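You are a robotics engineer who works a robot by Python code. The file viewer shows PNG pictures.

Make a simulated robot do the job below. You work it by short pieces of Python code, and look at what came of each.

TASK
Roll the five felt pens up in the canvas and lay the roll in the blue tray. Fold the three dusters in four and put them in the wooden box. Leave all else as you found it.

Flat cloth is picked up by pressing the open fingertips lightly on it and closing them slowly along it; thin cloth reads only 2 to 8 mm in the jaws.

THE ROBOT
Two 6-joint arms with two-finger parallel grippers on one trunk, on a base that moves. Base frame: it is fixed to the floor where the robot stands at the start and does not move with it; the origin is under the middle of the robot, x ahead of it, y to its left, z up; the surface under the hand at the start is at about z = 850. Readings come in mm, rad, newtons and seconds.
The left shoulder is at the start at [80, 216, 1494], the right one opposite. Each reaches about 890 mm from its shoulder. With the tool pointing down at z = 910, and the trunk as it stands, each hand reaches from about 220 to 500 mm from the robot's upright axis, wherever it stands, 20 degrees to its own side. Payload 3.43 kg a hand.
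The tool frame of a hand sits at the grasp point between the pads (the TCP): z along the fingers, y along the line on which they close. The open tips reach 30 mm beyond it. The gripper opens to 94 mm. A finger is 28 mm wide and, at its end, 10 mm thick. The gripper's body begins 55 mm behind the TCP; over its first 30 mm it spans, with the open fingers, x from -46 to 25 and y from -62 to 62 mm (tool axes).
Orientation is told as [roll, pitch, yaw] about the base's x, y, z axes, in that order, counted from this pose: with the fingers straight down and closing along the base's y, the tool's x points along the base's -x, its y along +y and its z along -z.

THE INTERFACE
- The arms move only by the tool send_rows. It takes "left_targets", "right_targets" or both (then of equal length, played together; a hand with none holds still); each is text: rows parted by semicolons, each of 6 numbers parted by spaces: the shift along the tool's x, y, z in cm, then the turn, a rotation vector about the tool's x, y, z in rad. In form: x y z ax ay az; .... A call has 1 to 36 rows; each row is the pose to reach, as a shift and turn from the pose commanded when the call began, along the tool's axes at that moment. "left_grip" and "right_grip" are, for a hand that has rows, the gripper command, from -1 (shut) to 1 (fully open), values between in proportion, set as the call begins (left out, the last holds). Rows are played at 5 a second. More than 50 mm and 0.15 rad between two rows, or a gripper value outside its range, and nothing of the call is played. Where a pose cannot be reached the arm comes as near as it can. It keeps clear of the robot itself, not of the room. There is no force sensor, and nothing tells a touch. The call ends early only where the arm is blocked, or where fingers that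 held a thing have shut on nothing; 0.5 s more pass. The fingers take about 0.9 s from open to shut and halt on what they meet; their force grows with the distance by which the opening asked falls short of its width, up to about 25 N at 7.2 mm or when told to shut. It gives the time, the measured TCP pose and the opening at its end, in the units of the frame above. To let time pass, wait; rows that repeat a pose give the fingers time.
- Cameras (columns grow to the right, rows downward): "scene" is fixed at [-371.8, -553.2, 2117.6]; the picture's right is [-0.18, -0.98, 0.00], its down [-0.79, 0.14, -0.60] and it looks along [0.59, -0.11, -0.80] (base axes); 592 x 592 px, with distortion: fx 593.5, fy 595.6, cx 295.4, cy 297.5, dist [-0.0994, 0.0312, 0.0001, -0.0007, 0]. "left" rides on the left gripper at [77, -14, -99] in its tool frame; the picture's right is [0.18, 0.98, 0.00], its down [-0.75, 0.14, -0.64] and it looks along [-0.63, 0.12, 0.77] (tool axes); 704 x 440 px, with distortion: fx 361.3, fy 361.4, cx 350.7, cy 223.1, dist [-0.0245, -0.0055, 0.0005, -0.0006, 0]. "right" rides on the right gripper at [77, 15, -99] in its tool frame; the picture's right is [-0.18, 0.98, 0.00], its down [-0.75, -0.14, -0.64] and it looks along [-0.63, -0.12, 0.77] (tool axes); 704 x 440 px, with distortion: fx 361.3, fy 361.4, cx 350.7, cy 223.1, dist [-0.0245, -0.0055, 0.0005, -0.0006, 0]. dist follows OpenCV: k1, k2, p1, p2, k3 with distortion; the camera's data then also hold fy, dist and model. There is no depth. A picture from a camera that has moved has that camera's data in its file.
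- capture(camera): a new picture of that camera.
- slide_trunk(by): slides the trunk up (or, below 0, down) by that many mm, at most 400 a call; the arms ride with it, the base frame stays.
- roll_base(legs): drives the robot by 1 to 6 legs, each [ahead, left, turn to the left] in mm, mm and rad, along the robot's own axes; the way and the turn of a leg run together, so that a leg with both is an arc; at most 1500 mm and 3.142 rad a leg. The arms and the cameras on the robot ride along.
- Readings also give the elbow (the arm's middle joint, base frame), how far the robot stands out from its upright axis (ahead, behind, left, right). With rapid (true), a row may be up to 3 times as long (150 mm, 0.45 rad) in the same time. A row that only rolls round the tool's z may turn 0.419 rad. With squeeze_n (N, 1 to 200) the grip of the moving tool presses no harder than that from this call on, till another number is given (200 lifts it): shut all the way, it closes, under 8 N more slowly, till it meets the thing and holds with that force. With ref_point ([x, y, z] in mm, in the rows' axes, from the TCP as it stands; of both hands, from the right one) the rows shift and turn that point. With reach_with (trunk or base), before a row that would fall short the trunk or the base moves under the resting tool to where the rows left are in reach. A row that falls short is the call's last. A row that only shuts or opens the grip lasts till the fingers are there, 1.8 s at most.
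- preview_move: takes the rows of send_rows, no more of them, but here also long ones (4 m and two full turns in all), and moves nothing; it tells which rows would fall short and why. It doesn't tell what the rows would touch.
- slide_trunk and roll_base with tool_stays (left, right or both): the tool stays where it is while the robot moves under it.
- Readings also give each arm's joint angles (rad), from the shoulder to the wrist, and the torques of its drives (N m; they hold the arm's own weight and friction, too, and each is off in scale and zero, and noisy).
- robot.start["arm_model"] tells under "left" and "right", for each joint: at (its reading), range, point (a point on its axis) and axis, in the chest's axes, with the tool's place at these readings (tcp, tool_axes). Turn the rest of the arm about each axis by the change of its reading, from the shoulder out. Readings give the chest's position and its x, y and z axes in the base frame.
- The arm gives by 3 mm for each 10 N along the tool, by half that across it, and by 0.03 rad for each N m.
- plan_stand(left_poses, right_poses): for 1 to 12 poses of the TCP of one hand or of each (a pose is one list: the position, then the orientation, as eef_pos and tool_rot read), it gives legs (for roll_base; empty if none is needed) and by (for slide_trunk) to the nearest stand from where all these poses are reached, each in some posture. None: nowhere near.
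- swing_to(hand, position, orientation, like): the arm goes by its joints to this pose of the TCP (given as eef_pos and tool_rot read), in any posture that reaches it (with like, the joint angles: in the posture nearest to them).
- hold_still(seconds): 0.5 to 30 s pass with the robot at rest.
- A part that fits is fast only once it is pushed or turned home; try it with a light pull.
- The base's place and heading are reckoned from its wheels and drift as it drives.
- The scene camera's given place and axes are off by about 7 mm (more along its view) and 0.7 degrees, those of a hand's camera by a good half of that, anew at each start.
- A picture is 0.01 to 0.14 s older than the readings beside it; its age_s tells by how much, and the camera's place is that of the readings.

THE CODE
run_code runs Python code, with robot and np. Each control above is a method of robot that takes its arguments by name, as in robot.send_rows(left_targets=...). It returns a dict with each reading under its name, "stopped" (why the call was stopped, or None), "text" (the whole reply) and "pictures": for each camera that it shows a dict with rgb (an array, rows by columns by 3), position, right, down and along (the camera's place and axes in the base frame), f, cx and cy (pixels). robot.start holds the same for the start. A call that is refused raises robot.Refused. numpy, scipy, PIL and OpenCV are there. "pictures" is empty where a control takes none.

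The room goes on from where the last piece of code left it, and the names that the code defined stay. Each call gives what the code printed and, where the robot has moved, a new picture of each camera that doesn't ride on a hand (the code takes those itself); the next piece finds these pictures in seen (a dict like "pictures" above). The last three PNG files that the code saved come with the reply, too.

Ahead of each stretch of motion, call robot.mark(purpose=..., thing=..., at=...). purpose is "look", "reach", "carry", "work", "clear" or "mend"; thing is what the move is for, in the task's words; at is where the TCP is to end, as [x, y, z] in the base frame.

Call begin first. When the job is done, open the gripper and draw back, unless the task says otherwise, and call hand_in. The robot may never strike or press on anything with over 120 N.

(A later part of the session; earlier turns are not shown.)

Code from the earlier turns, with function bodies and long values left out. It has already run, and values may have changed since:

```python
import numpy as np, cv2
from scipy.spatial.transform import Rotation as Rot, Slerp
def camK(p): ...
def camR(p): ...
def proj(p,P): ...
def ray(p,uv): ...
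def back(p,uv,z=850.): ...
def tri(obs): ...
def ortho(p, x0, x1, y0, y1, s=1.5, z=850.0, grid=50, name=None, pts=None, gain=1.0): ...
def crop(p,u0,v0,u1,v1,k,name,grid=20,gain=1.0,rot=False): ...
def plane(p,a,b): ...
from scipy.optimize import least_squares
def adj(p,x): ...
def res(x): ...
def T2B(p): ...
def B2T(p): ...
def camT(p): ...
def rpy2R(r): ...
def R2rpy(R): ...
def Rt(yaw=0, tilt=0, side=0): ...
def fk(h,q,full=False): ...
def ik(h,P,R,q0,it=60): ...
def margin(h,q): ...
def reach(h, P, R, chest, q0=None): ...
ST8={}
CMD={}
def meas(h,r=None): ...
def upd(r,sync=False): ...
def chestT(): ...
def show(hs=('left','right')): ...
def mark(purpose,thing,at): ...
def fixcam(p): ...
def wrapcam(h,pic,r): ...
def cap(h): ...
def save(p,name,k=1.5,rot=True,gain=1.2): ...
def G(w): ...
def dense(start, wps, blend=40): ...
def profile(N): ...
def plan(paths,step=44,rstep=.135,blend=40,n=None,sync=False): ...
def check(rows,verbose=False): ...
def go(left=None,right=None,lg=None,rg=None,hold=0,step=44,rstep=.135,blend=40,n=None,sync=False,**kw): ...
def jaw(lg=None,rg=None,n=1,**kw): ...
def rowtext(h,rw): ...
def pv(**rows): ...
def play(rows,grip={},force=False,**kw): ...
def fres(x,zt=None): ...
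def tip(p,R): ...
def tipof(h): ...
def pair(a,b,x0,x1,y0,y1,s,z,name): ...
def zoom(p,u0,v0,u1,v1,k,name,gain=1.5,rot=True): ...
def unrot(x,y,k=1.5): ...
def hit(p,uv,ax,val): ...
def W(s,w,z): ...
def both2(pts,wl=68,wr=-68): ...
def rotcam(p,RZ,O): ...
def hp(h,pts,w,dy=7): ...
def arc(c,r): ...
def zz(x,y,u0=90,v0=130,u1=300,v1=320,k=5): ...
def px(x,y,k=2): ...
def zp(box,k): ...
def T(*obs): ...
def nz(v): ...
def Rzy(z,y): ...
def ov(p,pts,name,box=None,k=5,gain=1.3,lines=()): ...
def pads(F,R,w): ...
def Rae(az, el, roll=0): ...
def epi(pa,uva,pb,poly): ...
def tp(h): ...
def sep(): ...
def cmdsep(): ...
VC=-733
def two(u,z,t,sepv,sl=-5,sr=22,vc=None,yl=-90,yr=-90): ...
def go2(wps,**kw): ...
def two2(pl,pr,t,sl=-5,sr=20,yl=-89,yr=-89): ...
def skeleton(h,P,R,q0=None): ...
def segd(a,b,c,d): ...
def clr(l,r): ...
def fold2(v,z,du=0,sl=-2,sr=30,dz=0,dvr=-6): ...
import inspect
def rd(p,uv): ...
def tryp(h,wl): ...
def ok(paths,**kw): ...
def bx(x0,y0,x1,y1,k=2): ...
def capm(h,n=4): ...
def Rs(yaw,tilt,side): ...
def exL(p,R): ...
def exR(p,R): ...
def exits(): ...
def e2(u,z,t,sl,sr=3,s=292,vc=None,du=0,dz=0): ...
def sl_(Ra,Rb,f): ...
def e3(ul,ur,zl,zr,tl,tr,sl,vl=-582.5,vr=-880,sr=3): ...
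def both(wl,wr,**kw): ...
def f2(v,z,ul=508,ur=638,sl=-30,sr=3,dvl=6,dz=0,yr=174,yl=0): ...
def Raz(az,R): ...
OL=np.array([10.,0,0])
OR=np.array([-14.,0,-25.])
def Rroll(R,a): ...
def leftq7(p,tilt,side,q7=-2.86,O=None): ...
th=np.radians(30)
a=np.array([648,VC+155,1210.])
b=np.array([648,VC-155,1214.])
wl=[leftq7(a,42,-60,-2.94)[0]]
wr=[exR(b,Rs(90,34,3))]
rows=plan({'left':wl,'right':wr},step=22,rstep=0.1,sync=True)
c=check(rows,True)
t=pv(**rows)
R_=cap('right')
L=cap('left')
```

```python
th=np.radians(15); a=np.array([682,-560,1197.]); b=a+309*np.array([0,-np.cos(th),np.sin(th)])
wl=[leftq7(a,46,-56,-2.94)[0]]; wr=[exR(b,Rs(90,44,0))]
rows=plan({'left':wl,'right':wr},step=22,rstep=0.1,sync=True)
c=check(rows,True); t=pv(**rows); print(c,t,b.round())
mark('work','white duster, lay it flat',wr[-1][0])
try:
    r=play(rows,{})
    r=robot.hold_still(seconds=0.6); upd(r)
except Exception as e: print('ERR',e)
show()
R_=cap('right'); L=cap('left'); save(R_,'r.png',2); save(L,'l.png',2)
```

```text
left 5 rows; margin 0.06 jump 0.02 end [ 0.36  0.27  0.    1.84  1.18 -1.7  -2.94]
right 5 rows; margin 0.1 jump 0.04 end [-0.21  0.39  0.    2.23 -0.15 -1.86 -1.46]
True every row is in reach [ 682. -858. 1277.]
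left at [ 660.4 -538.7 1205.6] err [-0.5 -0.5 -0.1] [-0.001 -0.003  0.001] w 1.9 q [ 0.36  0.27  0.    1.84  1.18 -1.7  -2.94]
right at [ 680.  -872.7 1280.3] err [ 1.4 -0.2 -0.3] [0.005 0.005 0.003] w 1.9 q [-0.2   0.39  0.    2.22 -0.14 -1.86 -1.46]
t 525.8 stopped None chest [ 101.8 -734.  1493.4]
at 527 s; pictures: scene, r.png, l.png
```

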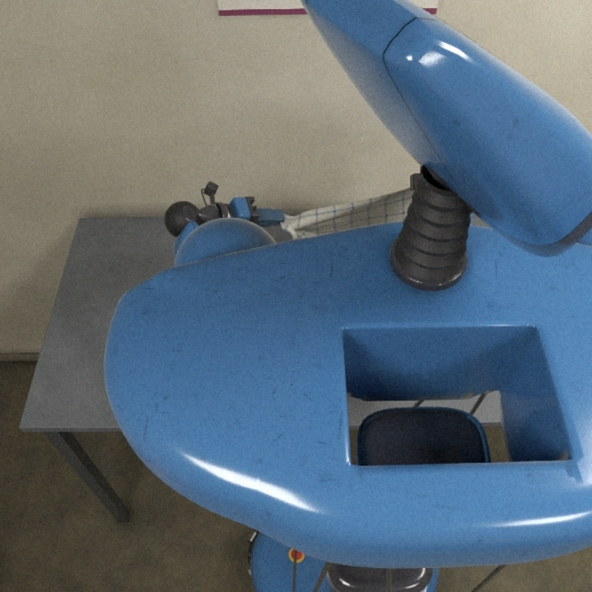

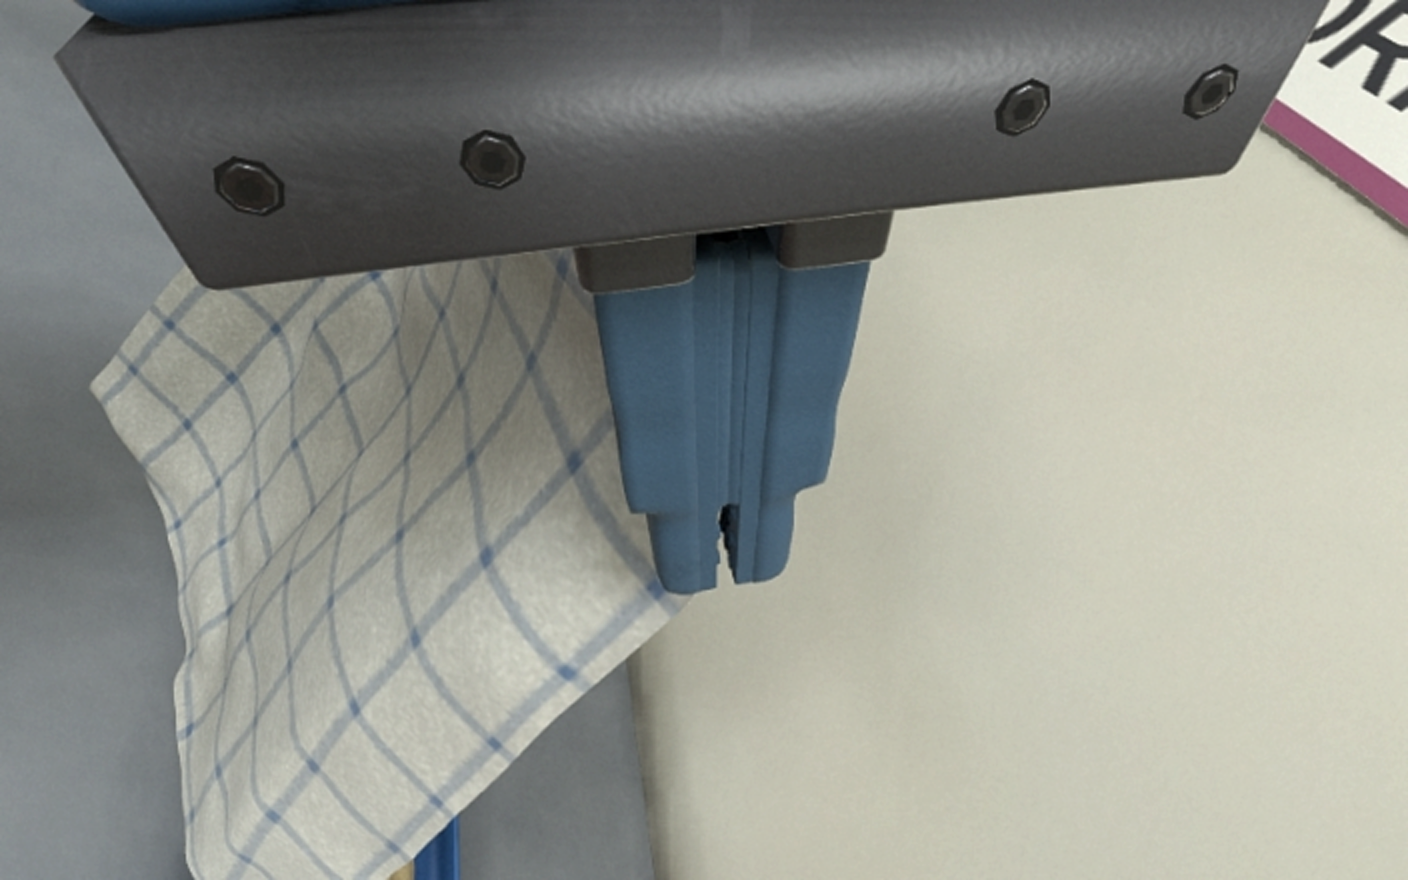

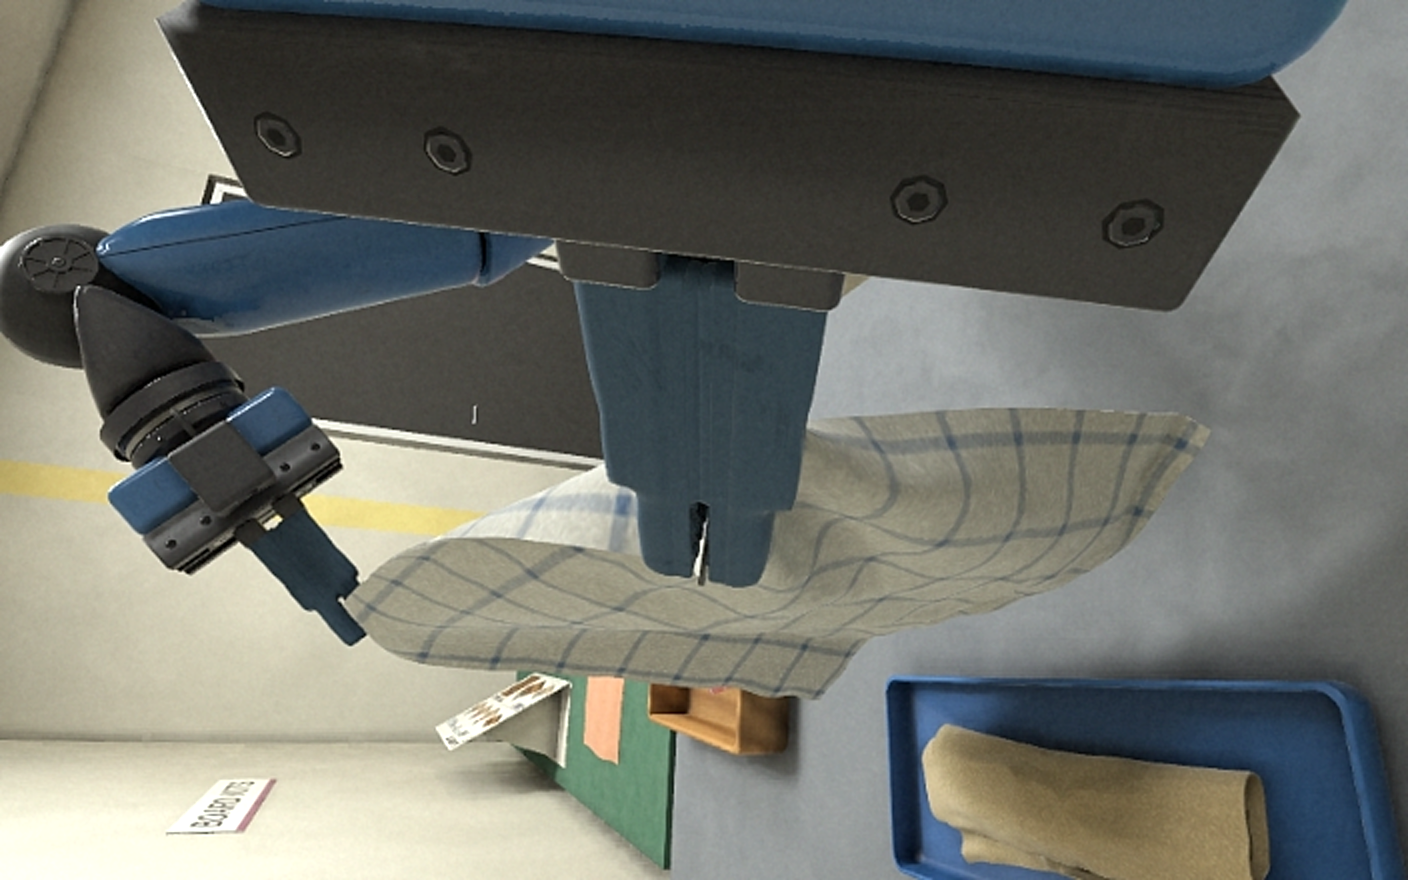

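```python
R_=capm('right',2); L=capm('left',2); save(R_,'r.png',2); save(L,'l.png',2)
def e4(pl,pr,tl,sl,tr,sr=3,q7=-2.92,yr=90):
    return leftq7(pl,tl,sl,q7)[0],exR(pr,Rs(yr,tr,sr))
print(T((R_,px(91,388)),(L,px(1210,432))),T((R_,px(187,425)),(L,px(1141,511))))
```

```text
motion px 0
motion px 0
(array([ 595.9, -614.8,  925.5]), array([1.9, 1.9])) (array([ 637.5, -636.9,  949.2]), array([4.3, 4.3]))
at 528 s; pictures: r.png, l.png
```

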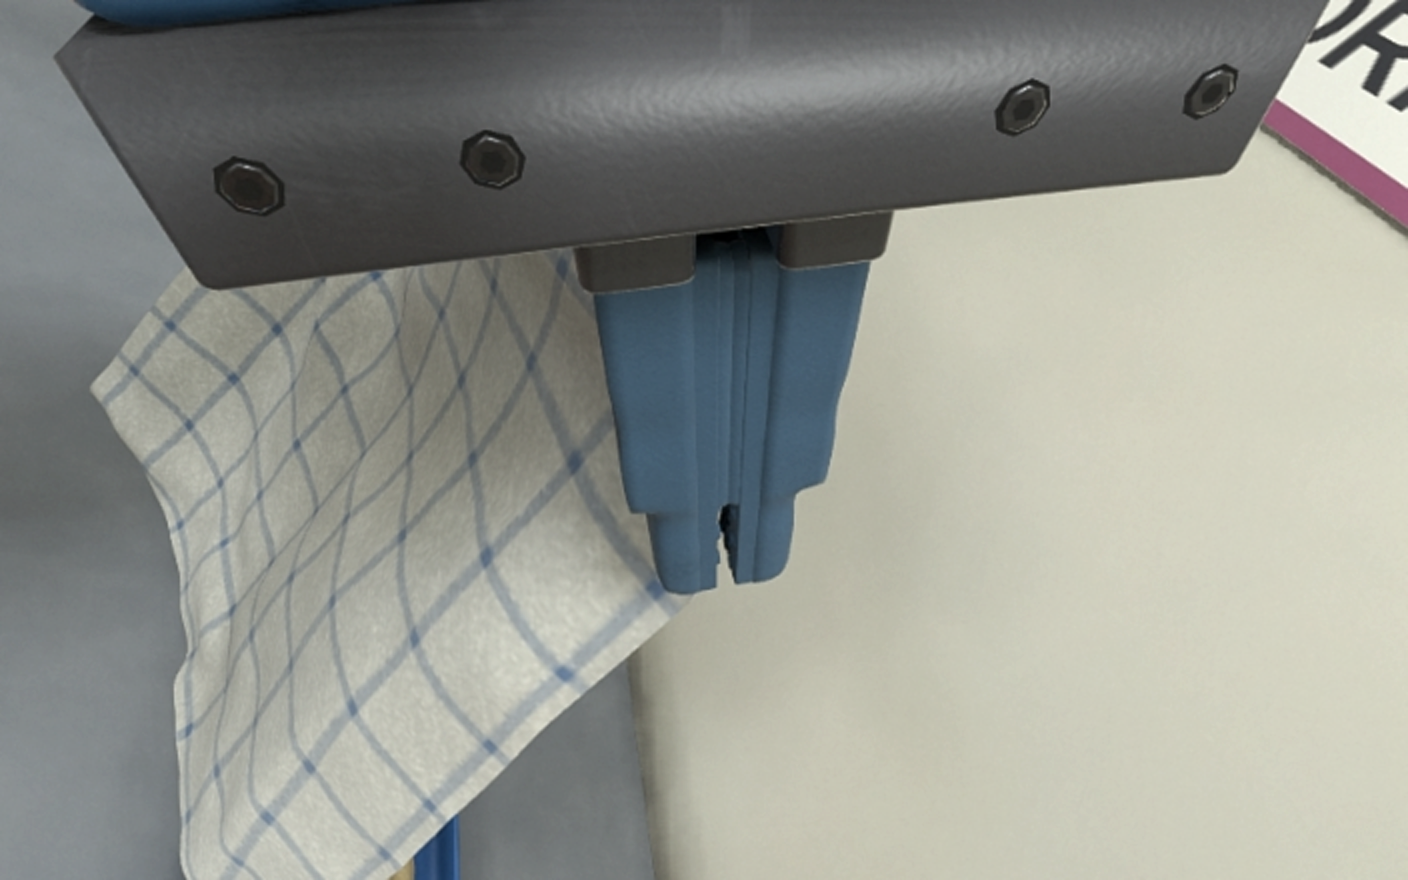

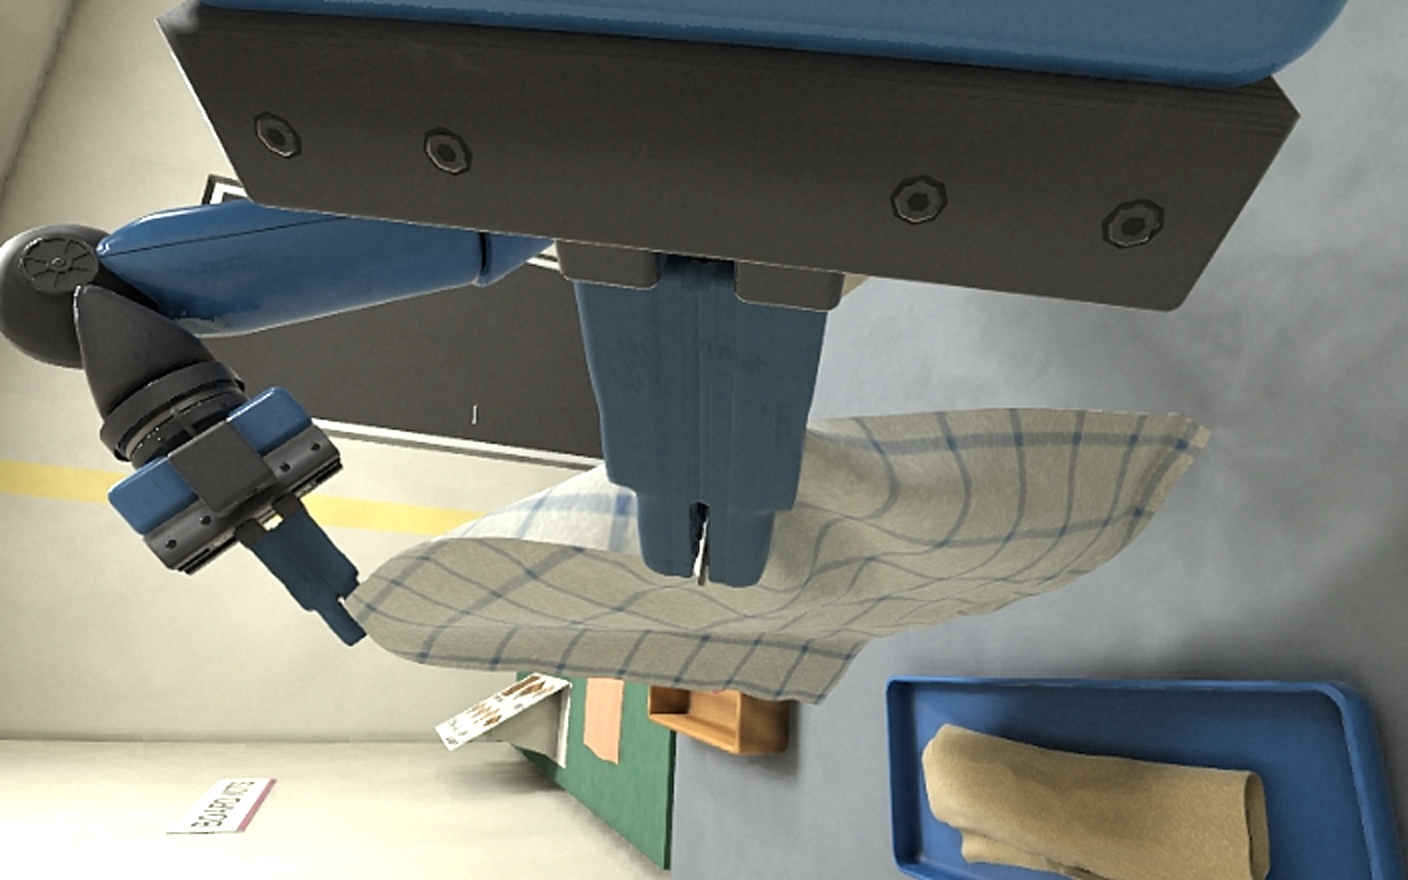

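```python
wps=[e4([712,-560,1178],[692,-860,1245],46,-56,42,0),e4([668,-572,1148],[655,-877,1196],42,-56,36,2),e4([590,-586,1122],[590,-895,1138],34,-58,30)]
rows=plan({'left':[w[0] for w in wps],'right':[w[1] for w in wps]},step=24,sync=True,blend=24)
c=check(rows,True); t=pv(**rows); print(c,t)
print([round(float(np.linalg.norm((l[0]+l[1]@(OL+[0,0,30]))-(r_[0]+r_[1]@(OR+[0,0,30]))))) for l,r_ in zip(rows['left'],rows['right'])])
try:
    r=play(rows,{})
except Exception as e: print('ERR',e)
show()
R_=cap('right'); L=cap('left'); save(R_,'r.png',2); save(L,'l.png',2)
```

```text
left 9 rows; margin 0.07 jump 0.05 end [ 0.37  0.03  0.    1.95  1.16 -1.77 -2.92]
right 9 rows; margin 0.18 jump 0.05 end [-0.09  0.02  0.    2.29  0.   -1.79 -1.49]
True every row is in reach
[309, 308, 308, 309, 309, 308, 309, 309, 309]
left at [ 571.3 -563.7 1134. ] err [-0.2 -0.5  0. ] [ 0.003 -0.002 -0.003] w 1.9 q [ 0.37  0.03  0.    1.95  1.16 -1.78 -2.92]
right at [ 587.9 -909.1 1142.1] err [0.1 0.2 0.4] [-0.001  0.006  0.   ] w 1.9 q [-0.09  0.03  0.    2.29  0.   -1.79 -1.49]
t 530.4 stopped None chest [ 101.6 -734.  1493.4]
at 531 s; pictures: scene, r.png, l.png
```

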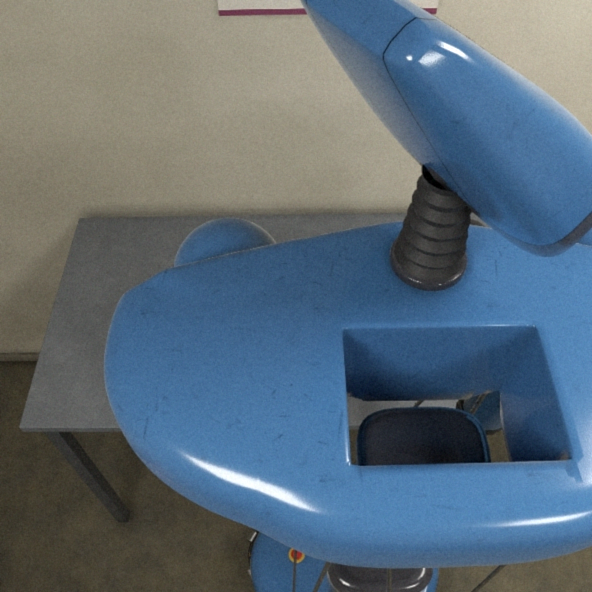

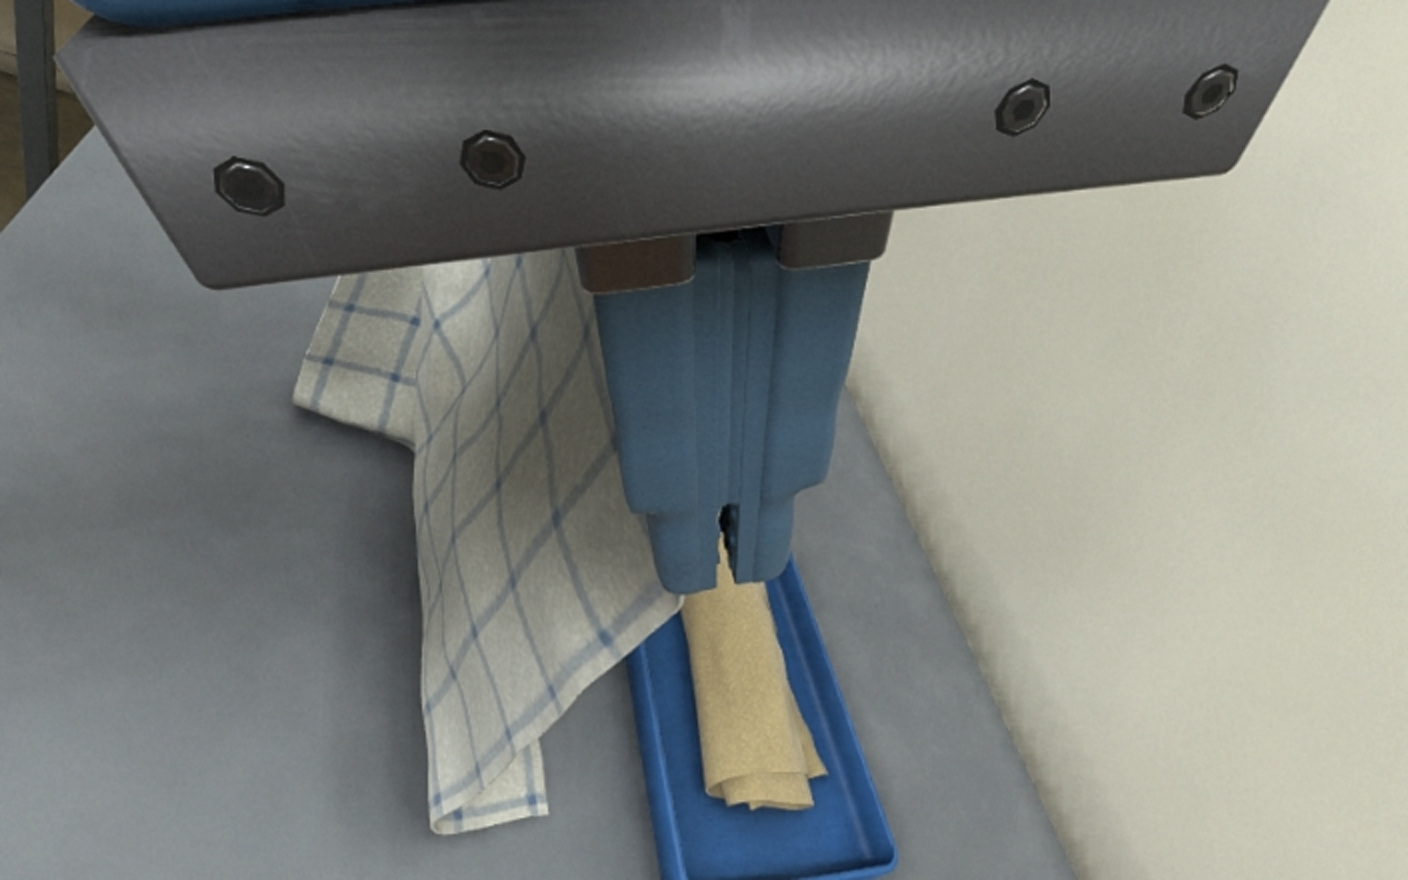

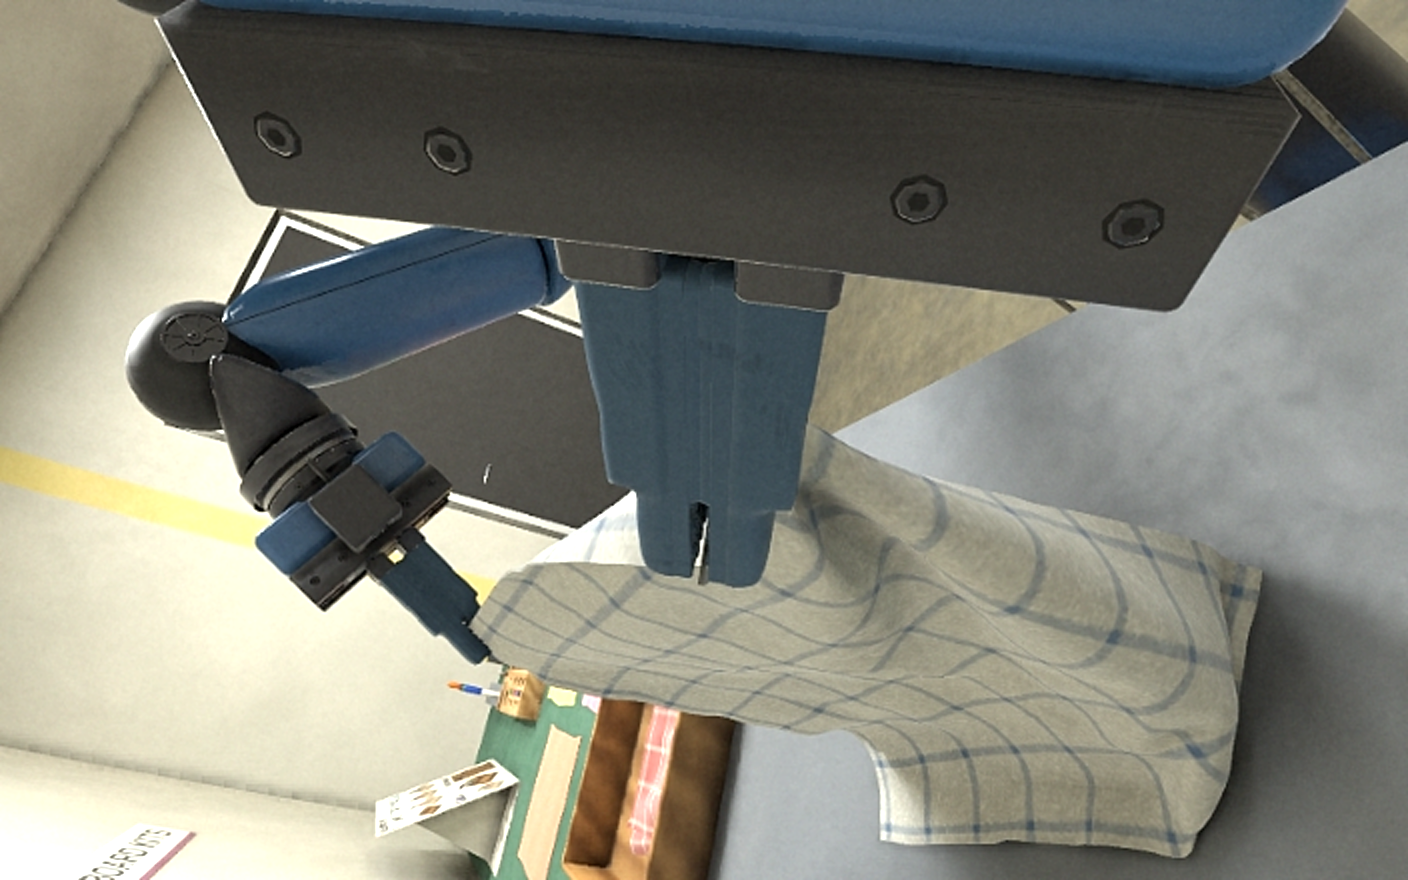

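```python
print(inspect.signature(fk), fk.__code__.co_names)
ch=chestT()[0]
Pe=np.array([672,-598,1218.])
def Rzx(z,x):
    z=nz(np.array(z,float)); x=np.array(x,float); x=nz(x-z*(x@z)); return np.c_[x,np.cross(z,x),z]
d=nz(np.array([1,-0.1,0.1]))
for it in range(8):
    R=Rzx(d,[0,1,0]); P=exL(Pe,R)[0]
    q,e,m,el=reach('left',P,R,ch,np.array([-0.1,-0.2,0,2.0,1.2,-0.3,-2.8]))
    W=P-205*R[:,2]; f=nz(W-el)
    print(d.round(3),f.round(3),q.round(2),e,W.round(),el)
    d=nz(0.6*d+0.4*f)
```

```text
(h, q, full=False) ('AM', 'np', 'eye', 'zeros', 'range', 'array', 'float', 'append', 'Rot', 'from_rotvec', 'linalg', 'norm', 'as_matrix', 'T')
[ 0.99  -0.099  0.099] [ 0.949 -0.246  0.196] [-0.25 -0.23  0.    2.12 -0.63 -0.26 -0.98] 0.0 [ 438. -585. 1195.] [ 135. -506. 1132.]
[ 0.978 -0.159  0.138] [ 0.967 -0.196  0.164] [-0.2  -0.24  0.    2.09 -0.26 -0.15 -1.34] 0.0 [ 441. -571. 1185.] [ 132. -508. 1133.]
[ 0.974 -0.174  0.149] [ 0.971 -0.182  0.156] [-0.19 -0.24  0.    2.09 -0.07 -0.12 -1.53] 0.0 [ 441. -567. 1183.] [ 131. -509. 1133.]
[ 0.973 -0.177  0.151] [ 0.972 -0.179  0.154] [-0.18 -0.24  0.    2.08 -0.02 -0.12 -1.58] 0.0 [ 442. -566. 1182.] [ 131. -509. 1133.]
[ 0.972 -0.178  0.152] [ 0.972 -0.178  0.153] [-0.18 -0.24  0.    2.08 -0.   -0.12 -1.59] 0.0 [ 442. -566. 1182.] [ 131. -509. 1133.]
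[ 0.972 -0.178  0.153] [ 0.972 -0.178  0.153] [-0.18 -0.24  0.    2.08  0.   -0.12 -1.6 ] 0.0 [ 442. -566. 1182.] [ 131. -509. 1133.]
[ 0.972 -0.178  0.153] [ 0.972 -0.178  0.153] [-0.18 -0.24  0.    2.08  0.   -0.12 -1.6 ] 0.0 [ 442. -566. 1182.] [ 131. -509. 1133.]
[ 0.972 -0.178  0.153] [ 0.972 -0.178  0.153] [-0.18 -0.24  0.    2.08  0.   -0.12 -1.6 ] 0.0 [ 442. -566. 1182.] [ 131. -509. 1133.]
at 531 s; pictures: none, as the robot has not moved
```

```python
import time, inspect
pl=cap('left'); pr=cap('right')
save(pl,'l.png',2); save(pr,'r.png',2)
```

```text
at 531 s; pictures: l.png, r.png
```

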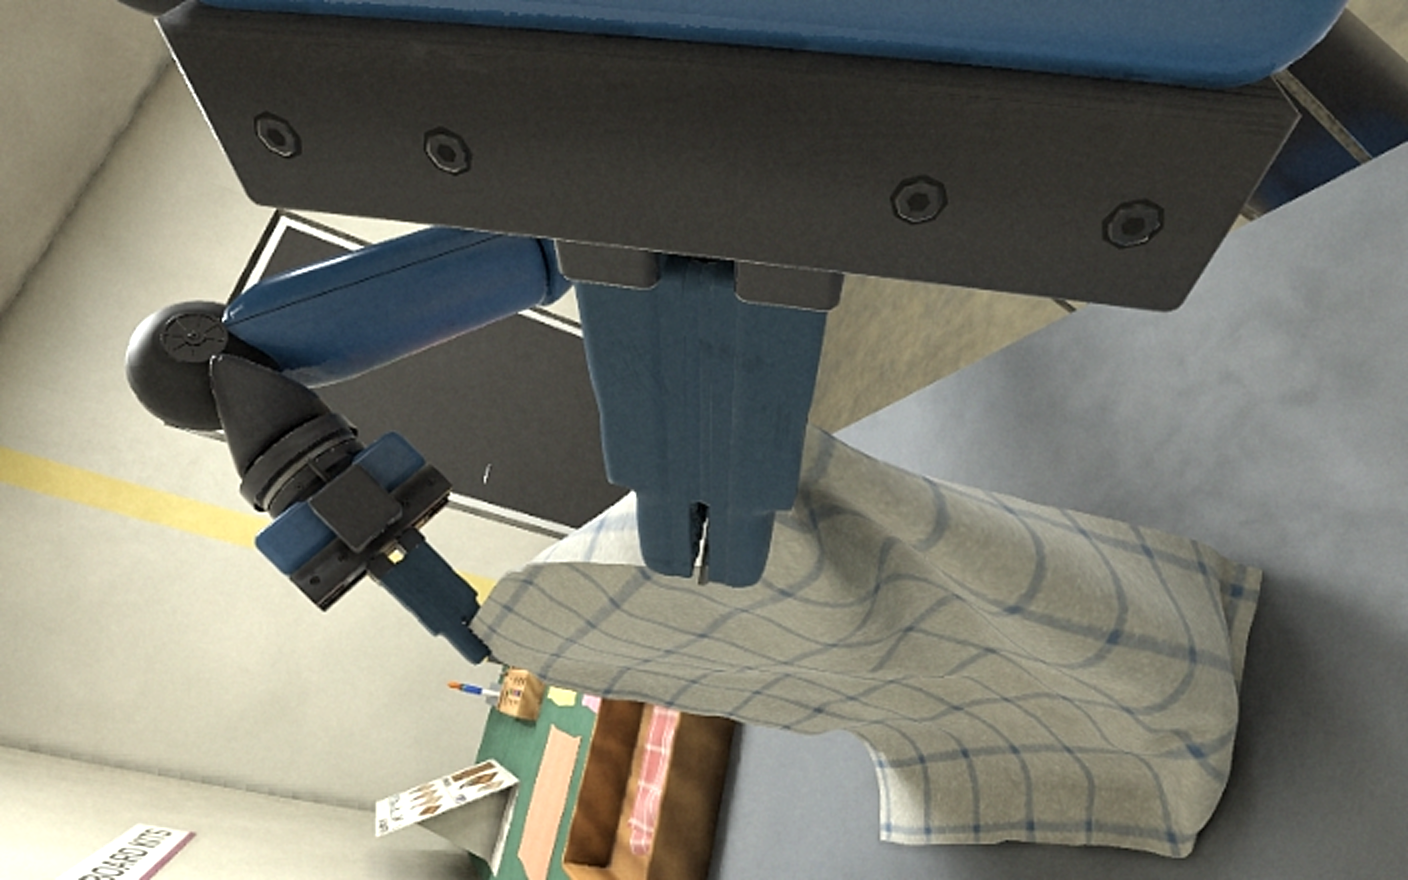

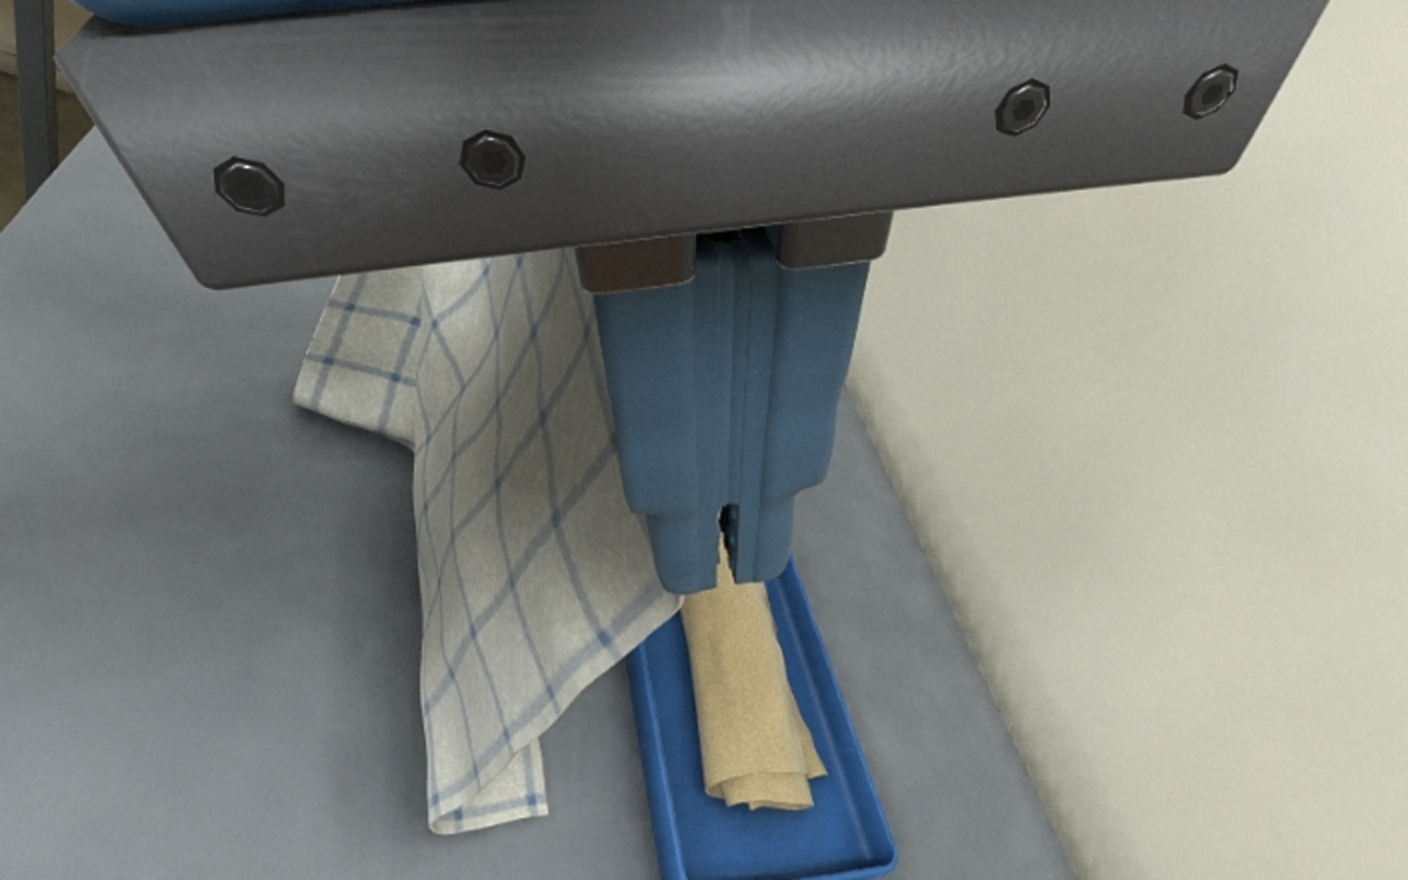

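```python
show()
print(exits())
for h in ['left','right']:
    print(h, CMD[h][0].round(1)); print(CMD[h][1].round(3))
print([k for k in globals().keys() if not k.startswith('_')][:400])
print(Rt(0,0,0).round(2)); print(Rt(90,0,0).round(2)); print(Rt(0,30,0).round(2)); print(Rt(0,0,30).round(2))
print(Rs(90,40,-62).round(2))
```

```text
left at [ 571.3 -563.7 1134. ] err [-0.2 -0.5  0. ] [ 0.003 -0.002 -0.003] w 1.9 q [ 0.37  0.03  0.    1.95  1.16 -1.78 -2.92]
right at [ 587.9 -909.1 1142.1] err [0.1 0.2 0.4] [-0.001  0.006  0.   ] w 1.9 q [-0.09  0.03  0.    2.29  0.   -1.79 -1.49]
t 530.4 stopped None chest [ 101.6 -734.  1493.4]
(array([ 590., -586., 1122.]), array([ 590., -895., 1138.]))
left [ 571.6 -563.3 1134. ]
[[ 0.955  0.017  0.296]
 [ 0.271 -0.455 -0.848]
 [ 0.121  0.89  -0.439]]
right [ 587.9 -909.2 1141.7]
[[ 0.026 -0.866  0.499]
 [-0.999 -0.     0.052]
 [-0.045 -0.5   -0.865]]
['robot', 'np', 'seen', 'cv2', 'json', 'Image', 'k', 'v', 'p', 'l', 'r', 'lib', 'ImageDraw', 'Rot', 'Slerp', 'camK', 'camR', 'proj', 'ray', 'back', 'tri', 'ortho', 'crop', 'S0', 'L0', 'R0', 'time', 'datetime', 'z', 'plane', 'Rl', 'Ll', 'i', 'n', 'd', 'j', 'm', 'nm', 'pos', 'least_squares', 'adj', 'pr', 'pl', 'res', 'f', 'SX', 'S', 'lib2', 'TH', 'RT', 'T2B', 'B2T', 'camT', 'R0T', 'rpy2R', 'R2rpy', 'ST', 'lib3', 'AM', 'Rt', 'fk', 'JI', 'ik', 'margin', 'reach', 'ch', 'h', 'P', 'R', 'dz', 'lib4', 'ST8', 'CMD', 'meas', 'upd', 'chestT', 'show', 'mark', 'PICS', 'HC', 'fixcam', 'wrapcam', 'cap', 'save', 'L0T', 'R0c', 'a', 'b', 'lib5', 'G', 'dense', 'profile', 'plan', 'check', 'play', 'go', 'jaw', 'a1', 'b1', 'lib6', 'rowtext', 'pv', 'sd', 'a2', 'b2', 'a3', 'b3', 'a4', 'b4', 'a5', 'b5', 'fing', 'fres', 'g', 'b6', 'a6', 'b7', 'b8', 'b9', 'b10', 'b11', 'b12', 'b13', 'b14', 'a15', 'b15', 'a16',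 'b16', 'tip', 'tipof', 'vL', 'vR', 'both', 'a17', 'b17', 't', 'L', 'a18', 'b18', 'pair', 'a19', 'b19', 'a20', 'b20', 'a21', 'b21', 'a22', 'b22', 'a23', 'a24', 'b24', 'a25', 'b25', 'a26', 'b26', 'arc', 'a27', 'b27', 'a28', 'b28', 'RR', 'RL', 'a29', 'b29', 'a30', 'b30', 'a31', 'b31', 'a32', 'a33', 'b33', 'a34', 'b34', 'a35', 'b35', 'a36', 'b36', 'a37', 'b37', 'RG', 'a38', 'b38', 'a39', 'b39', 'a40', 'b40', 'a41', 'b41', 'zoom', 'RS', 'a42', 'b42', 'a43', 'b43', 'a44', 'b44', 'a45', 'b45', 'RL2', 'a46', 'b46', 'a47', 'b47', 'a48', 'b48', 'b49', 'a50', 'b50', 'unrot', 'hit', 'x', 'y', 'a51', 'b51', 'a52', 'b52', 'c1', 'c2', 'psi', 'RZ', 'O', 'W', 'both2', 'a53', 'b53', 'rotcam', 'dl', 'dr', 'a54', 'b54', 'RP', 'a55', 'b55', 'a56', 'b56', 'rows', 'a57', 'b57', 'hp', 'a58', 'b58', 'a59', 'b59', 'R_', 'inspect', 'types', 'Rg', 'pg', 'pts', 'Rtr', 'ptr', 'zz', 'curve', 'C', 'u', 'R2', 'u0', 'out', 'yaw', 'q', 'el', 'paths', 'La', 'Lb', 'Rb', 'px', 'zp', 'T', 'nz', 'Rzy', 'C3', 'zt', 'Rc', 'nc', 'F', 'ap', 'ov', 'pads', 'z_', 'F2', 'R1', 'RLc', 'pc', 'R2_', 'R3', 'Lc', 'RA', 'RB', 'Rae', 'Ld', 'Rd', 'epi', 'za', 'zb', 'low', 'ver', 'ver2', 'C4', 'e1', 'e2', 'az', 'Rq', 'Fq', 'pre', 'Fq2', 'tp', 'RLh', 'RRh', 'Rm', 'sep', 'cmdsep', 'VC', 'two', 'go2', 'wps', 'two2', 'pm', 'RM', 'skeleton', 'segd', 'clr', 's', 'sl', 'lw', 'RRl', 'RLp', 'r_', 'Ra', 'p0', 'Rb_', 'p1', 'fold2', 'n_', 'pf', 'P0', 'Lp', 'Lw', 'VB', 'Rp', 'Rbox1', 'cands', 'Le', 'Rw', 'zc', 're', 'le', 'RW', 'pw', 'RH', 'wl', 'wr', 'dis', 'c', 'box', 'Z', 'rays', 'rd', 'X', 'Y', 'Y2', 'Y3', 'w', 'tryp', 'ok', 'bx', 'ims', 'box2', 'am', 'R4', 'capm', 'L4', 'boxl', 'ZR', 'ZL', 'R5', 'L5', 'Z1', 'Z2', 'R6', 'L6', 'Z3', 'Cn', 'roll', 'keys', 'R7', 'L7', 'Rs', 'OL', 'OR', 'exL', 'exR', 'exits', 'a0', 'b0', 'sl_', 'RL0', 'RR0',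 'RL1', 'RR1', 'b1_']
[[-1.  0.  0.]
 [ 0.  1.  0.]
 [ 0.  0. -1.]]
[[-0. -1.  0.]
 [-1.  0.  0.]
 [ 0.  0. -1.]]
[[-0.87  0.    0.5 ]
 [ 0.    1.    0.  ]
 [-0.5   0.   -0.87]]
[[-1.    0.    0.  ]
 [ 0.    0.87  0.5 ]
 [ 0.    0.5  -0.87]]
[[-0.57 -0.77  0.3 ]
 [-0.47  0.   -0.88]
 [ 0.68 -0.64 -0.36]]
at 531 s; pictures: none, as the robot has not moved
```

```python
cp,cR=chestT(); q0=np.array(ST8['left_joint angles'])
P,R=fk('left',q0); print(cR.round(4)); print((cR@P+cp-meas('left')[0]).round(1), Rot.from_matrix(cR@R@meas('left')[1].T).as_rotvec().round(4), q0)
def wristpose(p,q5,q6,q7,qs=None,O=None):
    O=OL if O is None else O
    cp,cR=chestT()
    def mk(x): return np.array([x[0],x[1],0,x[2],q5,q6,q7])
    def f(x):
        P,R=fk('left',mk(x)); return cR@(P+R@(O+[0,0,30]))+cp-np.array(p,float)
    s=least_squares(f,qs if qs is not None else [0.1,0,2.0])
    q=mk(s.x);P,R=fk('left',q)
    return (cR@P+cp,cR@R),q,float(np.abs(s.fun).max())
for p,a in [((640,-596,1190),(1.16,-1.3,-2.92)),((668,-598,1240),(1.16,-0.5,-2.92)),((670,-598,1245),(1.16,0,-2.92)),((670,-598,1245),(1.16,0.25,-2.92)),((670,-598,1245),(-0.3,0.3,-2.4)),((665,-598,1245),(-1.6,0.5,-2.2)),((660,-590,1240),(-1.8,1.2,-2.0)),((655,-585,1230),(-1.87,1.7,-1.8))]:
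    w,q,e=wristpose(p,*a)
    print(p,q.round(2),round(e,1),'z',w[1][:,2].round(2),'x',w[1][:,0].round(2))
for t in [40,30,20,8,-10]:
    w=exL([650,-585,1210],Rs(90,t,-62)); print(t,reach('left',w[0],w[1],cp,np.array([0.35,0.27,0,1.87,-1.87,1.78,-1.8])))
for (u,z,t,s) in [(643,1194,42,-63),(601,1151,36,-63),(513,1065,24,-63),(418,975,8,-63),(480,985,5,-60),(560,962,-2,-54),(600,911,-7,-47),(618,875,-10,-42)]:
    w=exL([u,-582,z],Rs(90,t,s)); print(u,z,reach('left',w[0],w[1],cp,np.array([0.35,0.27,0,1.87,-1.87,1.78,-1.8])))
```

```text
[[ 1.0e+00 -4.3e-03  1.0e-04]
 [ 4.3e-03  1.0e+00  0.0e+00]
 [-1.0e-04  0.0e+00  1.0e+00]]
[-0.1  0.7  0.2] [-0.0009  0.0011  0.0008] [ 0.367  0.031  0.     1.948  1.159 -1.777 -2.922]
(640, -596, 1190) [ 0.28 -0.07  0.    2.1   1.16 -1.3  -2.92] 0.0 z [ 0.64 -0.73 -0.22] x [0.76 0.56 0.34]
(668, -598, 1240) [ 0.03 -0.21  0.    2.13  1.16 -0.5  -2.92] 0.0 z [ 0.9  -0.41  0.13] x [0.36 0.88 0.29]
(670, -598, 1245) [-0.19 -0.23  0.    2.07  1.16  0.   -2.92] 0.0 z [ 0.95 -0.17  0.27] x [0.13 0.98 0.18]
(670, -598, 1245) [-0.29 -0.21  0.    2.01  1.16  0.25 -2.92] 0.0 z [ 0.95 -0.05  0.32] x [0.01 0.99 0.12]
(670, -598, 1245) [-0.13 -0.19  0.    1.91 -0.3   0.3  -2.4 ] 0.0 z [ 0.89 -0.2   0.41] x [-0.28  0.48  0.83]
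(665, -598, 1245) [ 0.07 -0.19  0.    2.04 -1.6   0.5  -2.2 ] 0.0 z [ 0.88 -0.41  0.23] x [-0.45 -0.58  0.68]
(660, -590, 1240) [ 0.31  0.01  0.    2.02 -1.8   1.2  -2.  ] 0.0 z [ 0.68 -0.73 -0.03] x [-0.58 -0.56  0.59]
(655, -585, 1230) [ 0.34  0.27  0.    1.88 -1.87  1.7  -1.8 ] 0.0 z [ 0.37 -0.87 -0.31] x [-0.57 -0.48  0.66]
40 (array([ 0.35,  0.29,  0.  ,  1.83, -1.88,  1.77, -1.83]), 0.0, 0.24, array([ 311., -472., 1156.]))
30 (array([ 0.33,  0.33,  0.  ,  1.79, -1.9 ,  1.85, -1.66]), 0.0, 0.16, array([ 326., -468., 1163.]))
20 (array([ 0.32,  0.38,  0.  ,  1.75, -1.91,  1.92, -1.5 ]), 0.0, 0.09, array([ 341., -465., 1170.]))
8 (array([ 0.31,  0.43,  0.  ,  1.68, -1.9 ,  2.  , -1.32]), 0.0, 0.01, array([ 358., -462., 1180.]))
-10 (array([ 0.29,  0.51,  0.  ,  1.54, -1.87,  2.01, -1.07]), 28.1, 0.0, array([ 382., -458., 1196.]))
643 1194 (array([ 0.36,  0.25,  0.  ,  1.8 , -1.86,  1.76, -1.91]), 0.0, 0.25, array([ 299., -474., 1152.]))
601 1151 (array([ 0.39,  0.14,  0.  ,  1.84, -1.89,  1.8 , -1.91]), 0.0, 0.2, array([ 260., -486., 1139.]))
513 1065 (array([ 0.48, -0.08,  0.  ,  1.84, -1.96,  1.9 , -1.96]), 0.0, 0.11, array([ 190., -514., 1129.]))
418 975 (array([ 0.59, -0.23,  0.  ,  1.72, -2.13,  1.99, -2.05]), 0.0, 0.01, array([ 144., -543., 1132.]))
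480 985 (array([ 0.46, -0.09,  0.  ,  1.66, -2.13,  1.93, -1.88]), 0.0, 0.08, array([ 186., -516., 1129.]))
560 962 (array([ 0.33,  0.15,  0.  ,  1.39, -2.24,  1.84, -1.77]), 0.0, 0.17, array([ 266., -489., 1140.]))
600 911 (array([ 0.26,  0.32,  0.  ,  1.06, -2.38,  1.7 , -1.8 ]), 0.0, 0.31, array([ 324., -481., 1161.]))
618 875 (array([ 0.21,  0.45,  0.  ,  0.78, -2.46,  1.57, -1.84]), 0.0, 0.4, array([ 368., -478., 1183.]))
at 531 s; pictures: none, as the robot has not moved
```

```python
from scipy.interpolate import PchipInterpolator
eL,eR=exits()
K=np.array([[*eL,q0[4],q0[5],q0[6], *eR,30],
 [632,-594,1188,1.16,-1.35,-2.92, 628,-888,1195,35],
 [664,-600,1238,1.16,-0.55,-2.90, 655,-876,1238,40],
 [670,-600,1245,1.16,-0.15,-2.88, 660,-873,1245,41],
 [670,-600,1245,1.16,0.15,-2.86, 660,-873,1245,41],
 [670,-600,1245,0.75,0.32,-2.78, 660,-873,1245,41],
 [668,-600,1245,-0.3,0.36,-2.45, 660,-873,1245,41],
 [665,-598,1245,-1.45,0.5,-2.2, 660,-875,1245,41],
 [660,-591,1242,-1.8,1.2,-2.0, 658,-882,1242,41],
 [656,-585,1235,-1.87,1.74,-1.86, 656,-887,1235,42]])
ip=PchipInterpolator(np.arange(len(K)),K)
S_=np.linspace(0,len(K)-1,181); DL=[];DR=[];DQ=[];qs=q0[[0,1,3]]
for s in S_:
    k=ip(s); w,q,e=wristpose(k[:3],*k[3:6],qs=qs); qs=q[[0,1,3]]
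    DL.append(w);DQ.append(q);DR.append(exR(k[6:9],Rs(90,k[9],3)))
DQ=np.array(DQ)
c=[0]
for i in range(1,len(S_)):
    c.append(c[-1]+max(np.linalg.norm(DL[i][0]-DL[i-1][0])/36,Rot.from_matrix(DL[i][1]@DL[i-1][1].T).magnitude()/0.135,np.abs(DQ[i]-DQ[i-1]).max()/0.26))
c=np.array(c);N=1
while np.diff(np.r_[0,profile(N)]).max()*c[-1]>1: N+=1
print(N)
ss=np.interp(profile(N)*c[-1],c,S_)
rowsF={'left':[],'right':[]};qs=q0[[0,1,3]];QF=[]
for s in ss:
    k=ip(s); w,q,e=wristpose(k[:3],*k[3:6],qs=qs); qs=q[[0,1,3]];QF.append(q)
    rowsF['left'].append(w);rowsF['right'].append(exR(k[6:9],Rs(90,k[9],3)))
    print(k[:3].round(),q.round(2),round(np.linalg.norm(k[:3]-k[6:9])))
print(check(rowsF,True))
for n_ in [min(N,36)]:
    print(pv(left=rowsF['left'][:n_],right=rowsF['right'][:n_]))
```

```text
35
[ 600. -588. 1137.] [ 0.36  0.02  0.    1.99  1.16 -1.72 -2.92] 306
[ 614. -591. 1159.] [ 0.34 -0.01  0.    2.05  1.16 -1.59 -2.92] 301
[ 626. -593. 1178.] [ 0.32 -0.04  0.    2.1   1.16 -1.44 -2.92] 297
[ 636. -595. 1195.] [ 0.28 -0.09  0.    2.13  1.16 -1.27 -2.92] 292
[ 645. -597. 1209.] [ 0.23 -0.13  0.    2.15  1.16 -1.1  -2.92] 287
[ 653. -598. 1221.] [ 0.17 -0.17  0.    2.16  1.16 -0.9  -2.91] 283
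[ 660. -600. 1232.] [ 0.1  -0.2   0.    2.15  1.16 -0.7  -2.9 ] 278
[ 665. -600. 1240.] [ 0.01 -0.22  0.    2.14  1.16 -0.48 -2.9 ] 276
[ 669. -600. 1244.] [-0.08 -0.23  0.    2.11  1.16 -0.26 -2.89] 274
[ 670. -600. 1245.] [-0.18 -0.23  0.    2.07  1.16 -0.03 -2.87] 273
[ 670. -600. 1245.] [-0.27 -0.21  0.    2.03  1.14  0.19 -2.85] 273
[ 670. -600. 1245.] [-0.3  -0.2   0.    1.98  0.98  0.27 -2.82] 273
[ 670. -600. 1245.] [-0.29 -0.19  0.    1.95  0.82  0.31 -2.8 ] 273
[ 670. -600. 1245.] [-0.28 -0.19  0.    1.92  0.65  0.33 -2.75] 273
[ 670. -600. 1245.] [-0.26 -0.19  0.    1.9   0.47  0.34 -2.7 ] 273
[ 669. -600. 1245.] [-0.23 -0.19  0.    1.89  0.28  0.34 -2.63] 273
[ 669. -600. 1245.] [-0.2  -0.19  0.    1.88  0.09  0.35 -2.57] 273
[ 668. -600. 1245.] [-0.17 -0.19  0.    1.88 -0.1   0.35 -2.51] 273
[ 668. -600. 1245.] [-0.13 -0.19  0.    1.88 -0.27  0.36 -2.46] 273
[ 668. -600. 1245.] [-0.1  -0.19  0.    1.88 -0.44  0.37 -2.42] 273
[ 667. -600. 1245.] [-0.08 -0.19  0.    1.89 -0.6   0.38 -2.38] 273
[ 667. -600. 1245.] [-0.05 -0.19  0.    1.9  -0.76  0.39 -2.35] 274
[ 667. -599. 1245.] [-0.02 -0.19  0.    1.92 -0.91  0.41 -2.32] 274
[ 666. -599. 1245.] [ 0.01 -0.19  0.    1.94 -1.07  0.42 -2.29] 275
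[ 666. -599. 1245.] [ 0.03 -0.19  0.    1.97 -1.22  0.44 -2.26] 275
[ 665. -598. 1245.] [ 0.06 -0.19  0.    2.   -1.38  0.48 -2.22] 276
[ 664. -597. 1245.] [ 0.11 -0.18  0.    2.02 -1.55  0.58 -2.16] 279
[ 663. -595. 1244.] [ 0.18 -0.14  0.    2.03 -1.65  0.75 -2.11] 282
[ 662. -594. 1243.] [ 0.24 -0.09  0.    2.04 -1.72  0.93 -2.06] 286
[ 661. -592. 1243.] [ 0.29 -0.02  0.    2.03 -1.78  1.1  -2.02] 289
[ 659. -590. 1241.] [ 0.32  0.05  0.    2.01 -1.81  1.27 -1.98] 292
[ 658. -589. 1240.] [ 0.34  0.13  0.    1.98 -1.84  1.43 -1.94] 296
[ 657. -587. 1238.] [ 0.34  0.21  0.    1.94 -1.86  1.58 -1.9 ] 299
[ 656. -586. 1236.] [ 0.34  0.27  0.    1.89 -1.87  1.69 -1.87] 301
[ 656. -585. 1235.] [ 0.34  0.3   0.    1.87 -1.87  1.74 -1.86] 302
left 35 rows; margin 0.08 jump 0.23 end [ 0.34  0.3   0.    1.87 -1.87  1.74 -1.86]
right 35 rows; margin 0.15 jump 0.05 end [-0.11  0.25  0.    2.29 -0.02 -1.8  -1.49]
True
every row is in reach
at 531 s; pictures: scene
```

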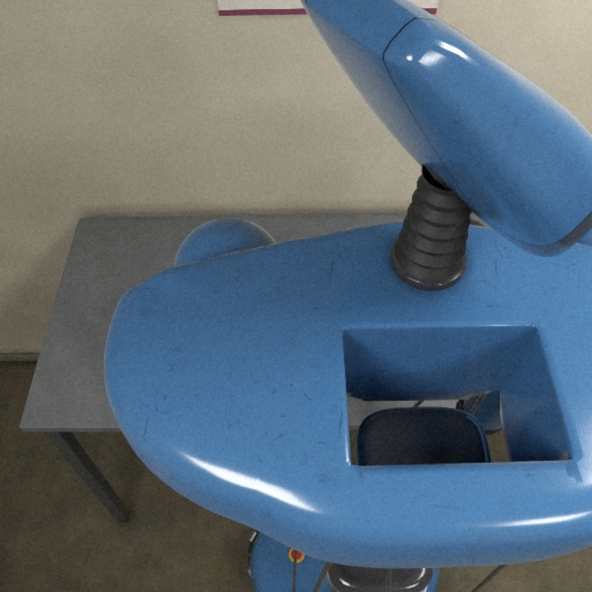

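```python
mark('mend','white duster: lift and untwist the held corner',rowsF['left'][-1][0])
try:
    play(rowsF)
except Exception as e: print('EXC',e)
show(); print(exits())
pl=capm('left'); pr=capm('right')
save(pl,'l.png',2); save(pr,'r.png',2)
```

```text
left at [ 651.8 -554.1 1239.4] err [-0.3 -0.3  0.5] [ 0.003  0.004 -0.004] w 1.9 q [ 0.34  0.3   0.    1.87 -1.87  1.74 -1.85]
right at [ 655.  -901.1 1237.9] err [ 1.8  0.2 -0.3] [0.001 0.004 0.003] w 1.9 q [-0.1   0.25  0.    2.28 -0.02 -1.8  -1.49]
t 538.6 stopped None chest [ 102.  -733.9 1493.4]
(array([ 656., -585., 1235.]), array([ 656., -887., 1235.]))
motion px 991
motion px 0
at 539 s; pictures: scene, l.png, r.png
```

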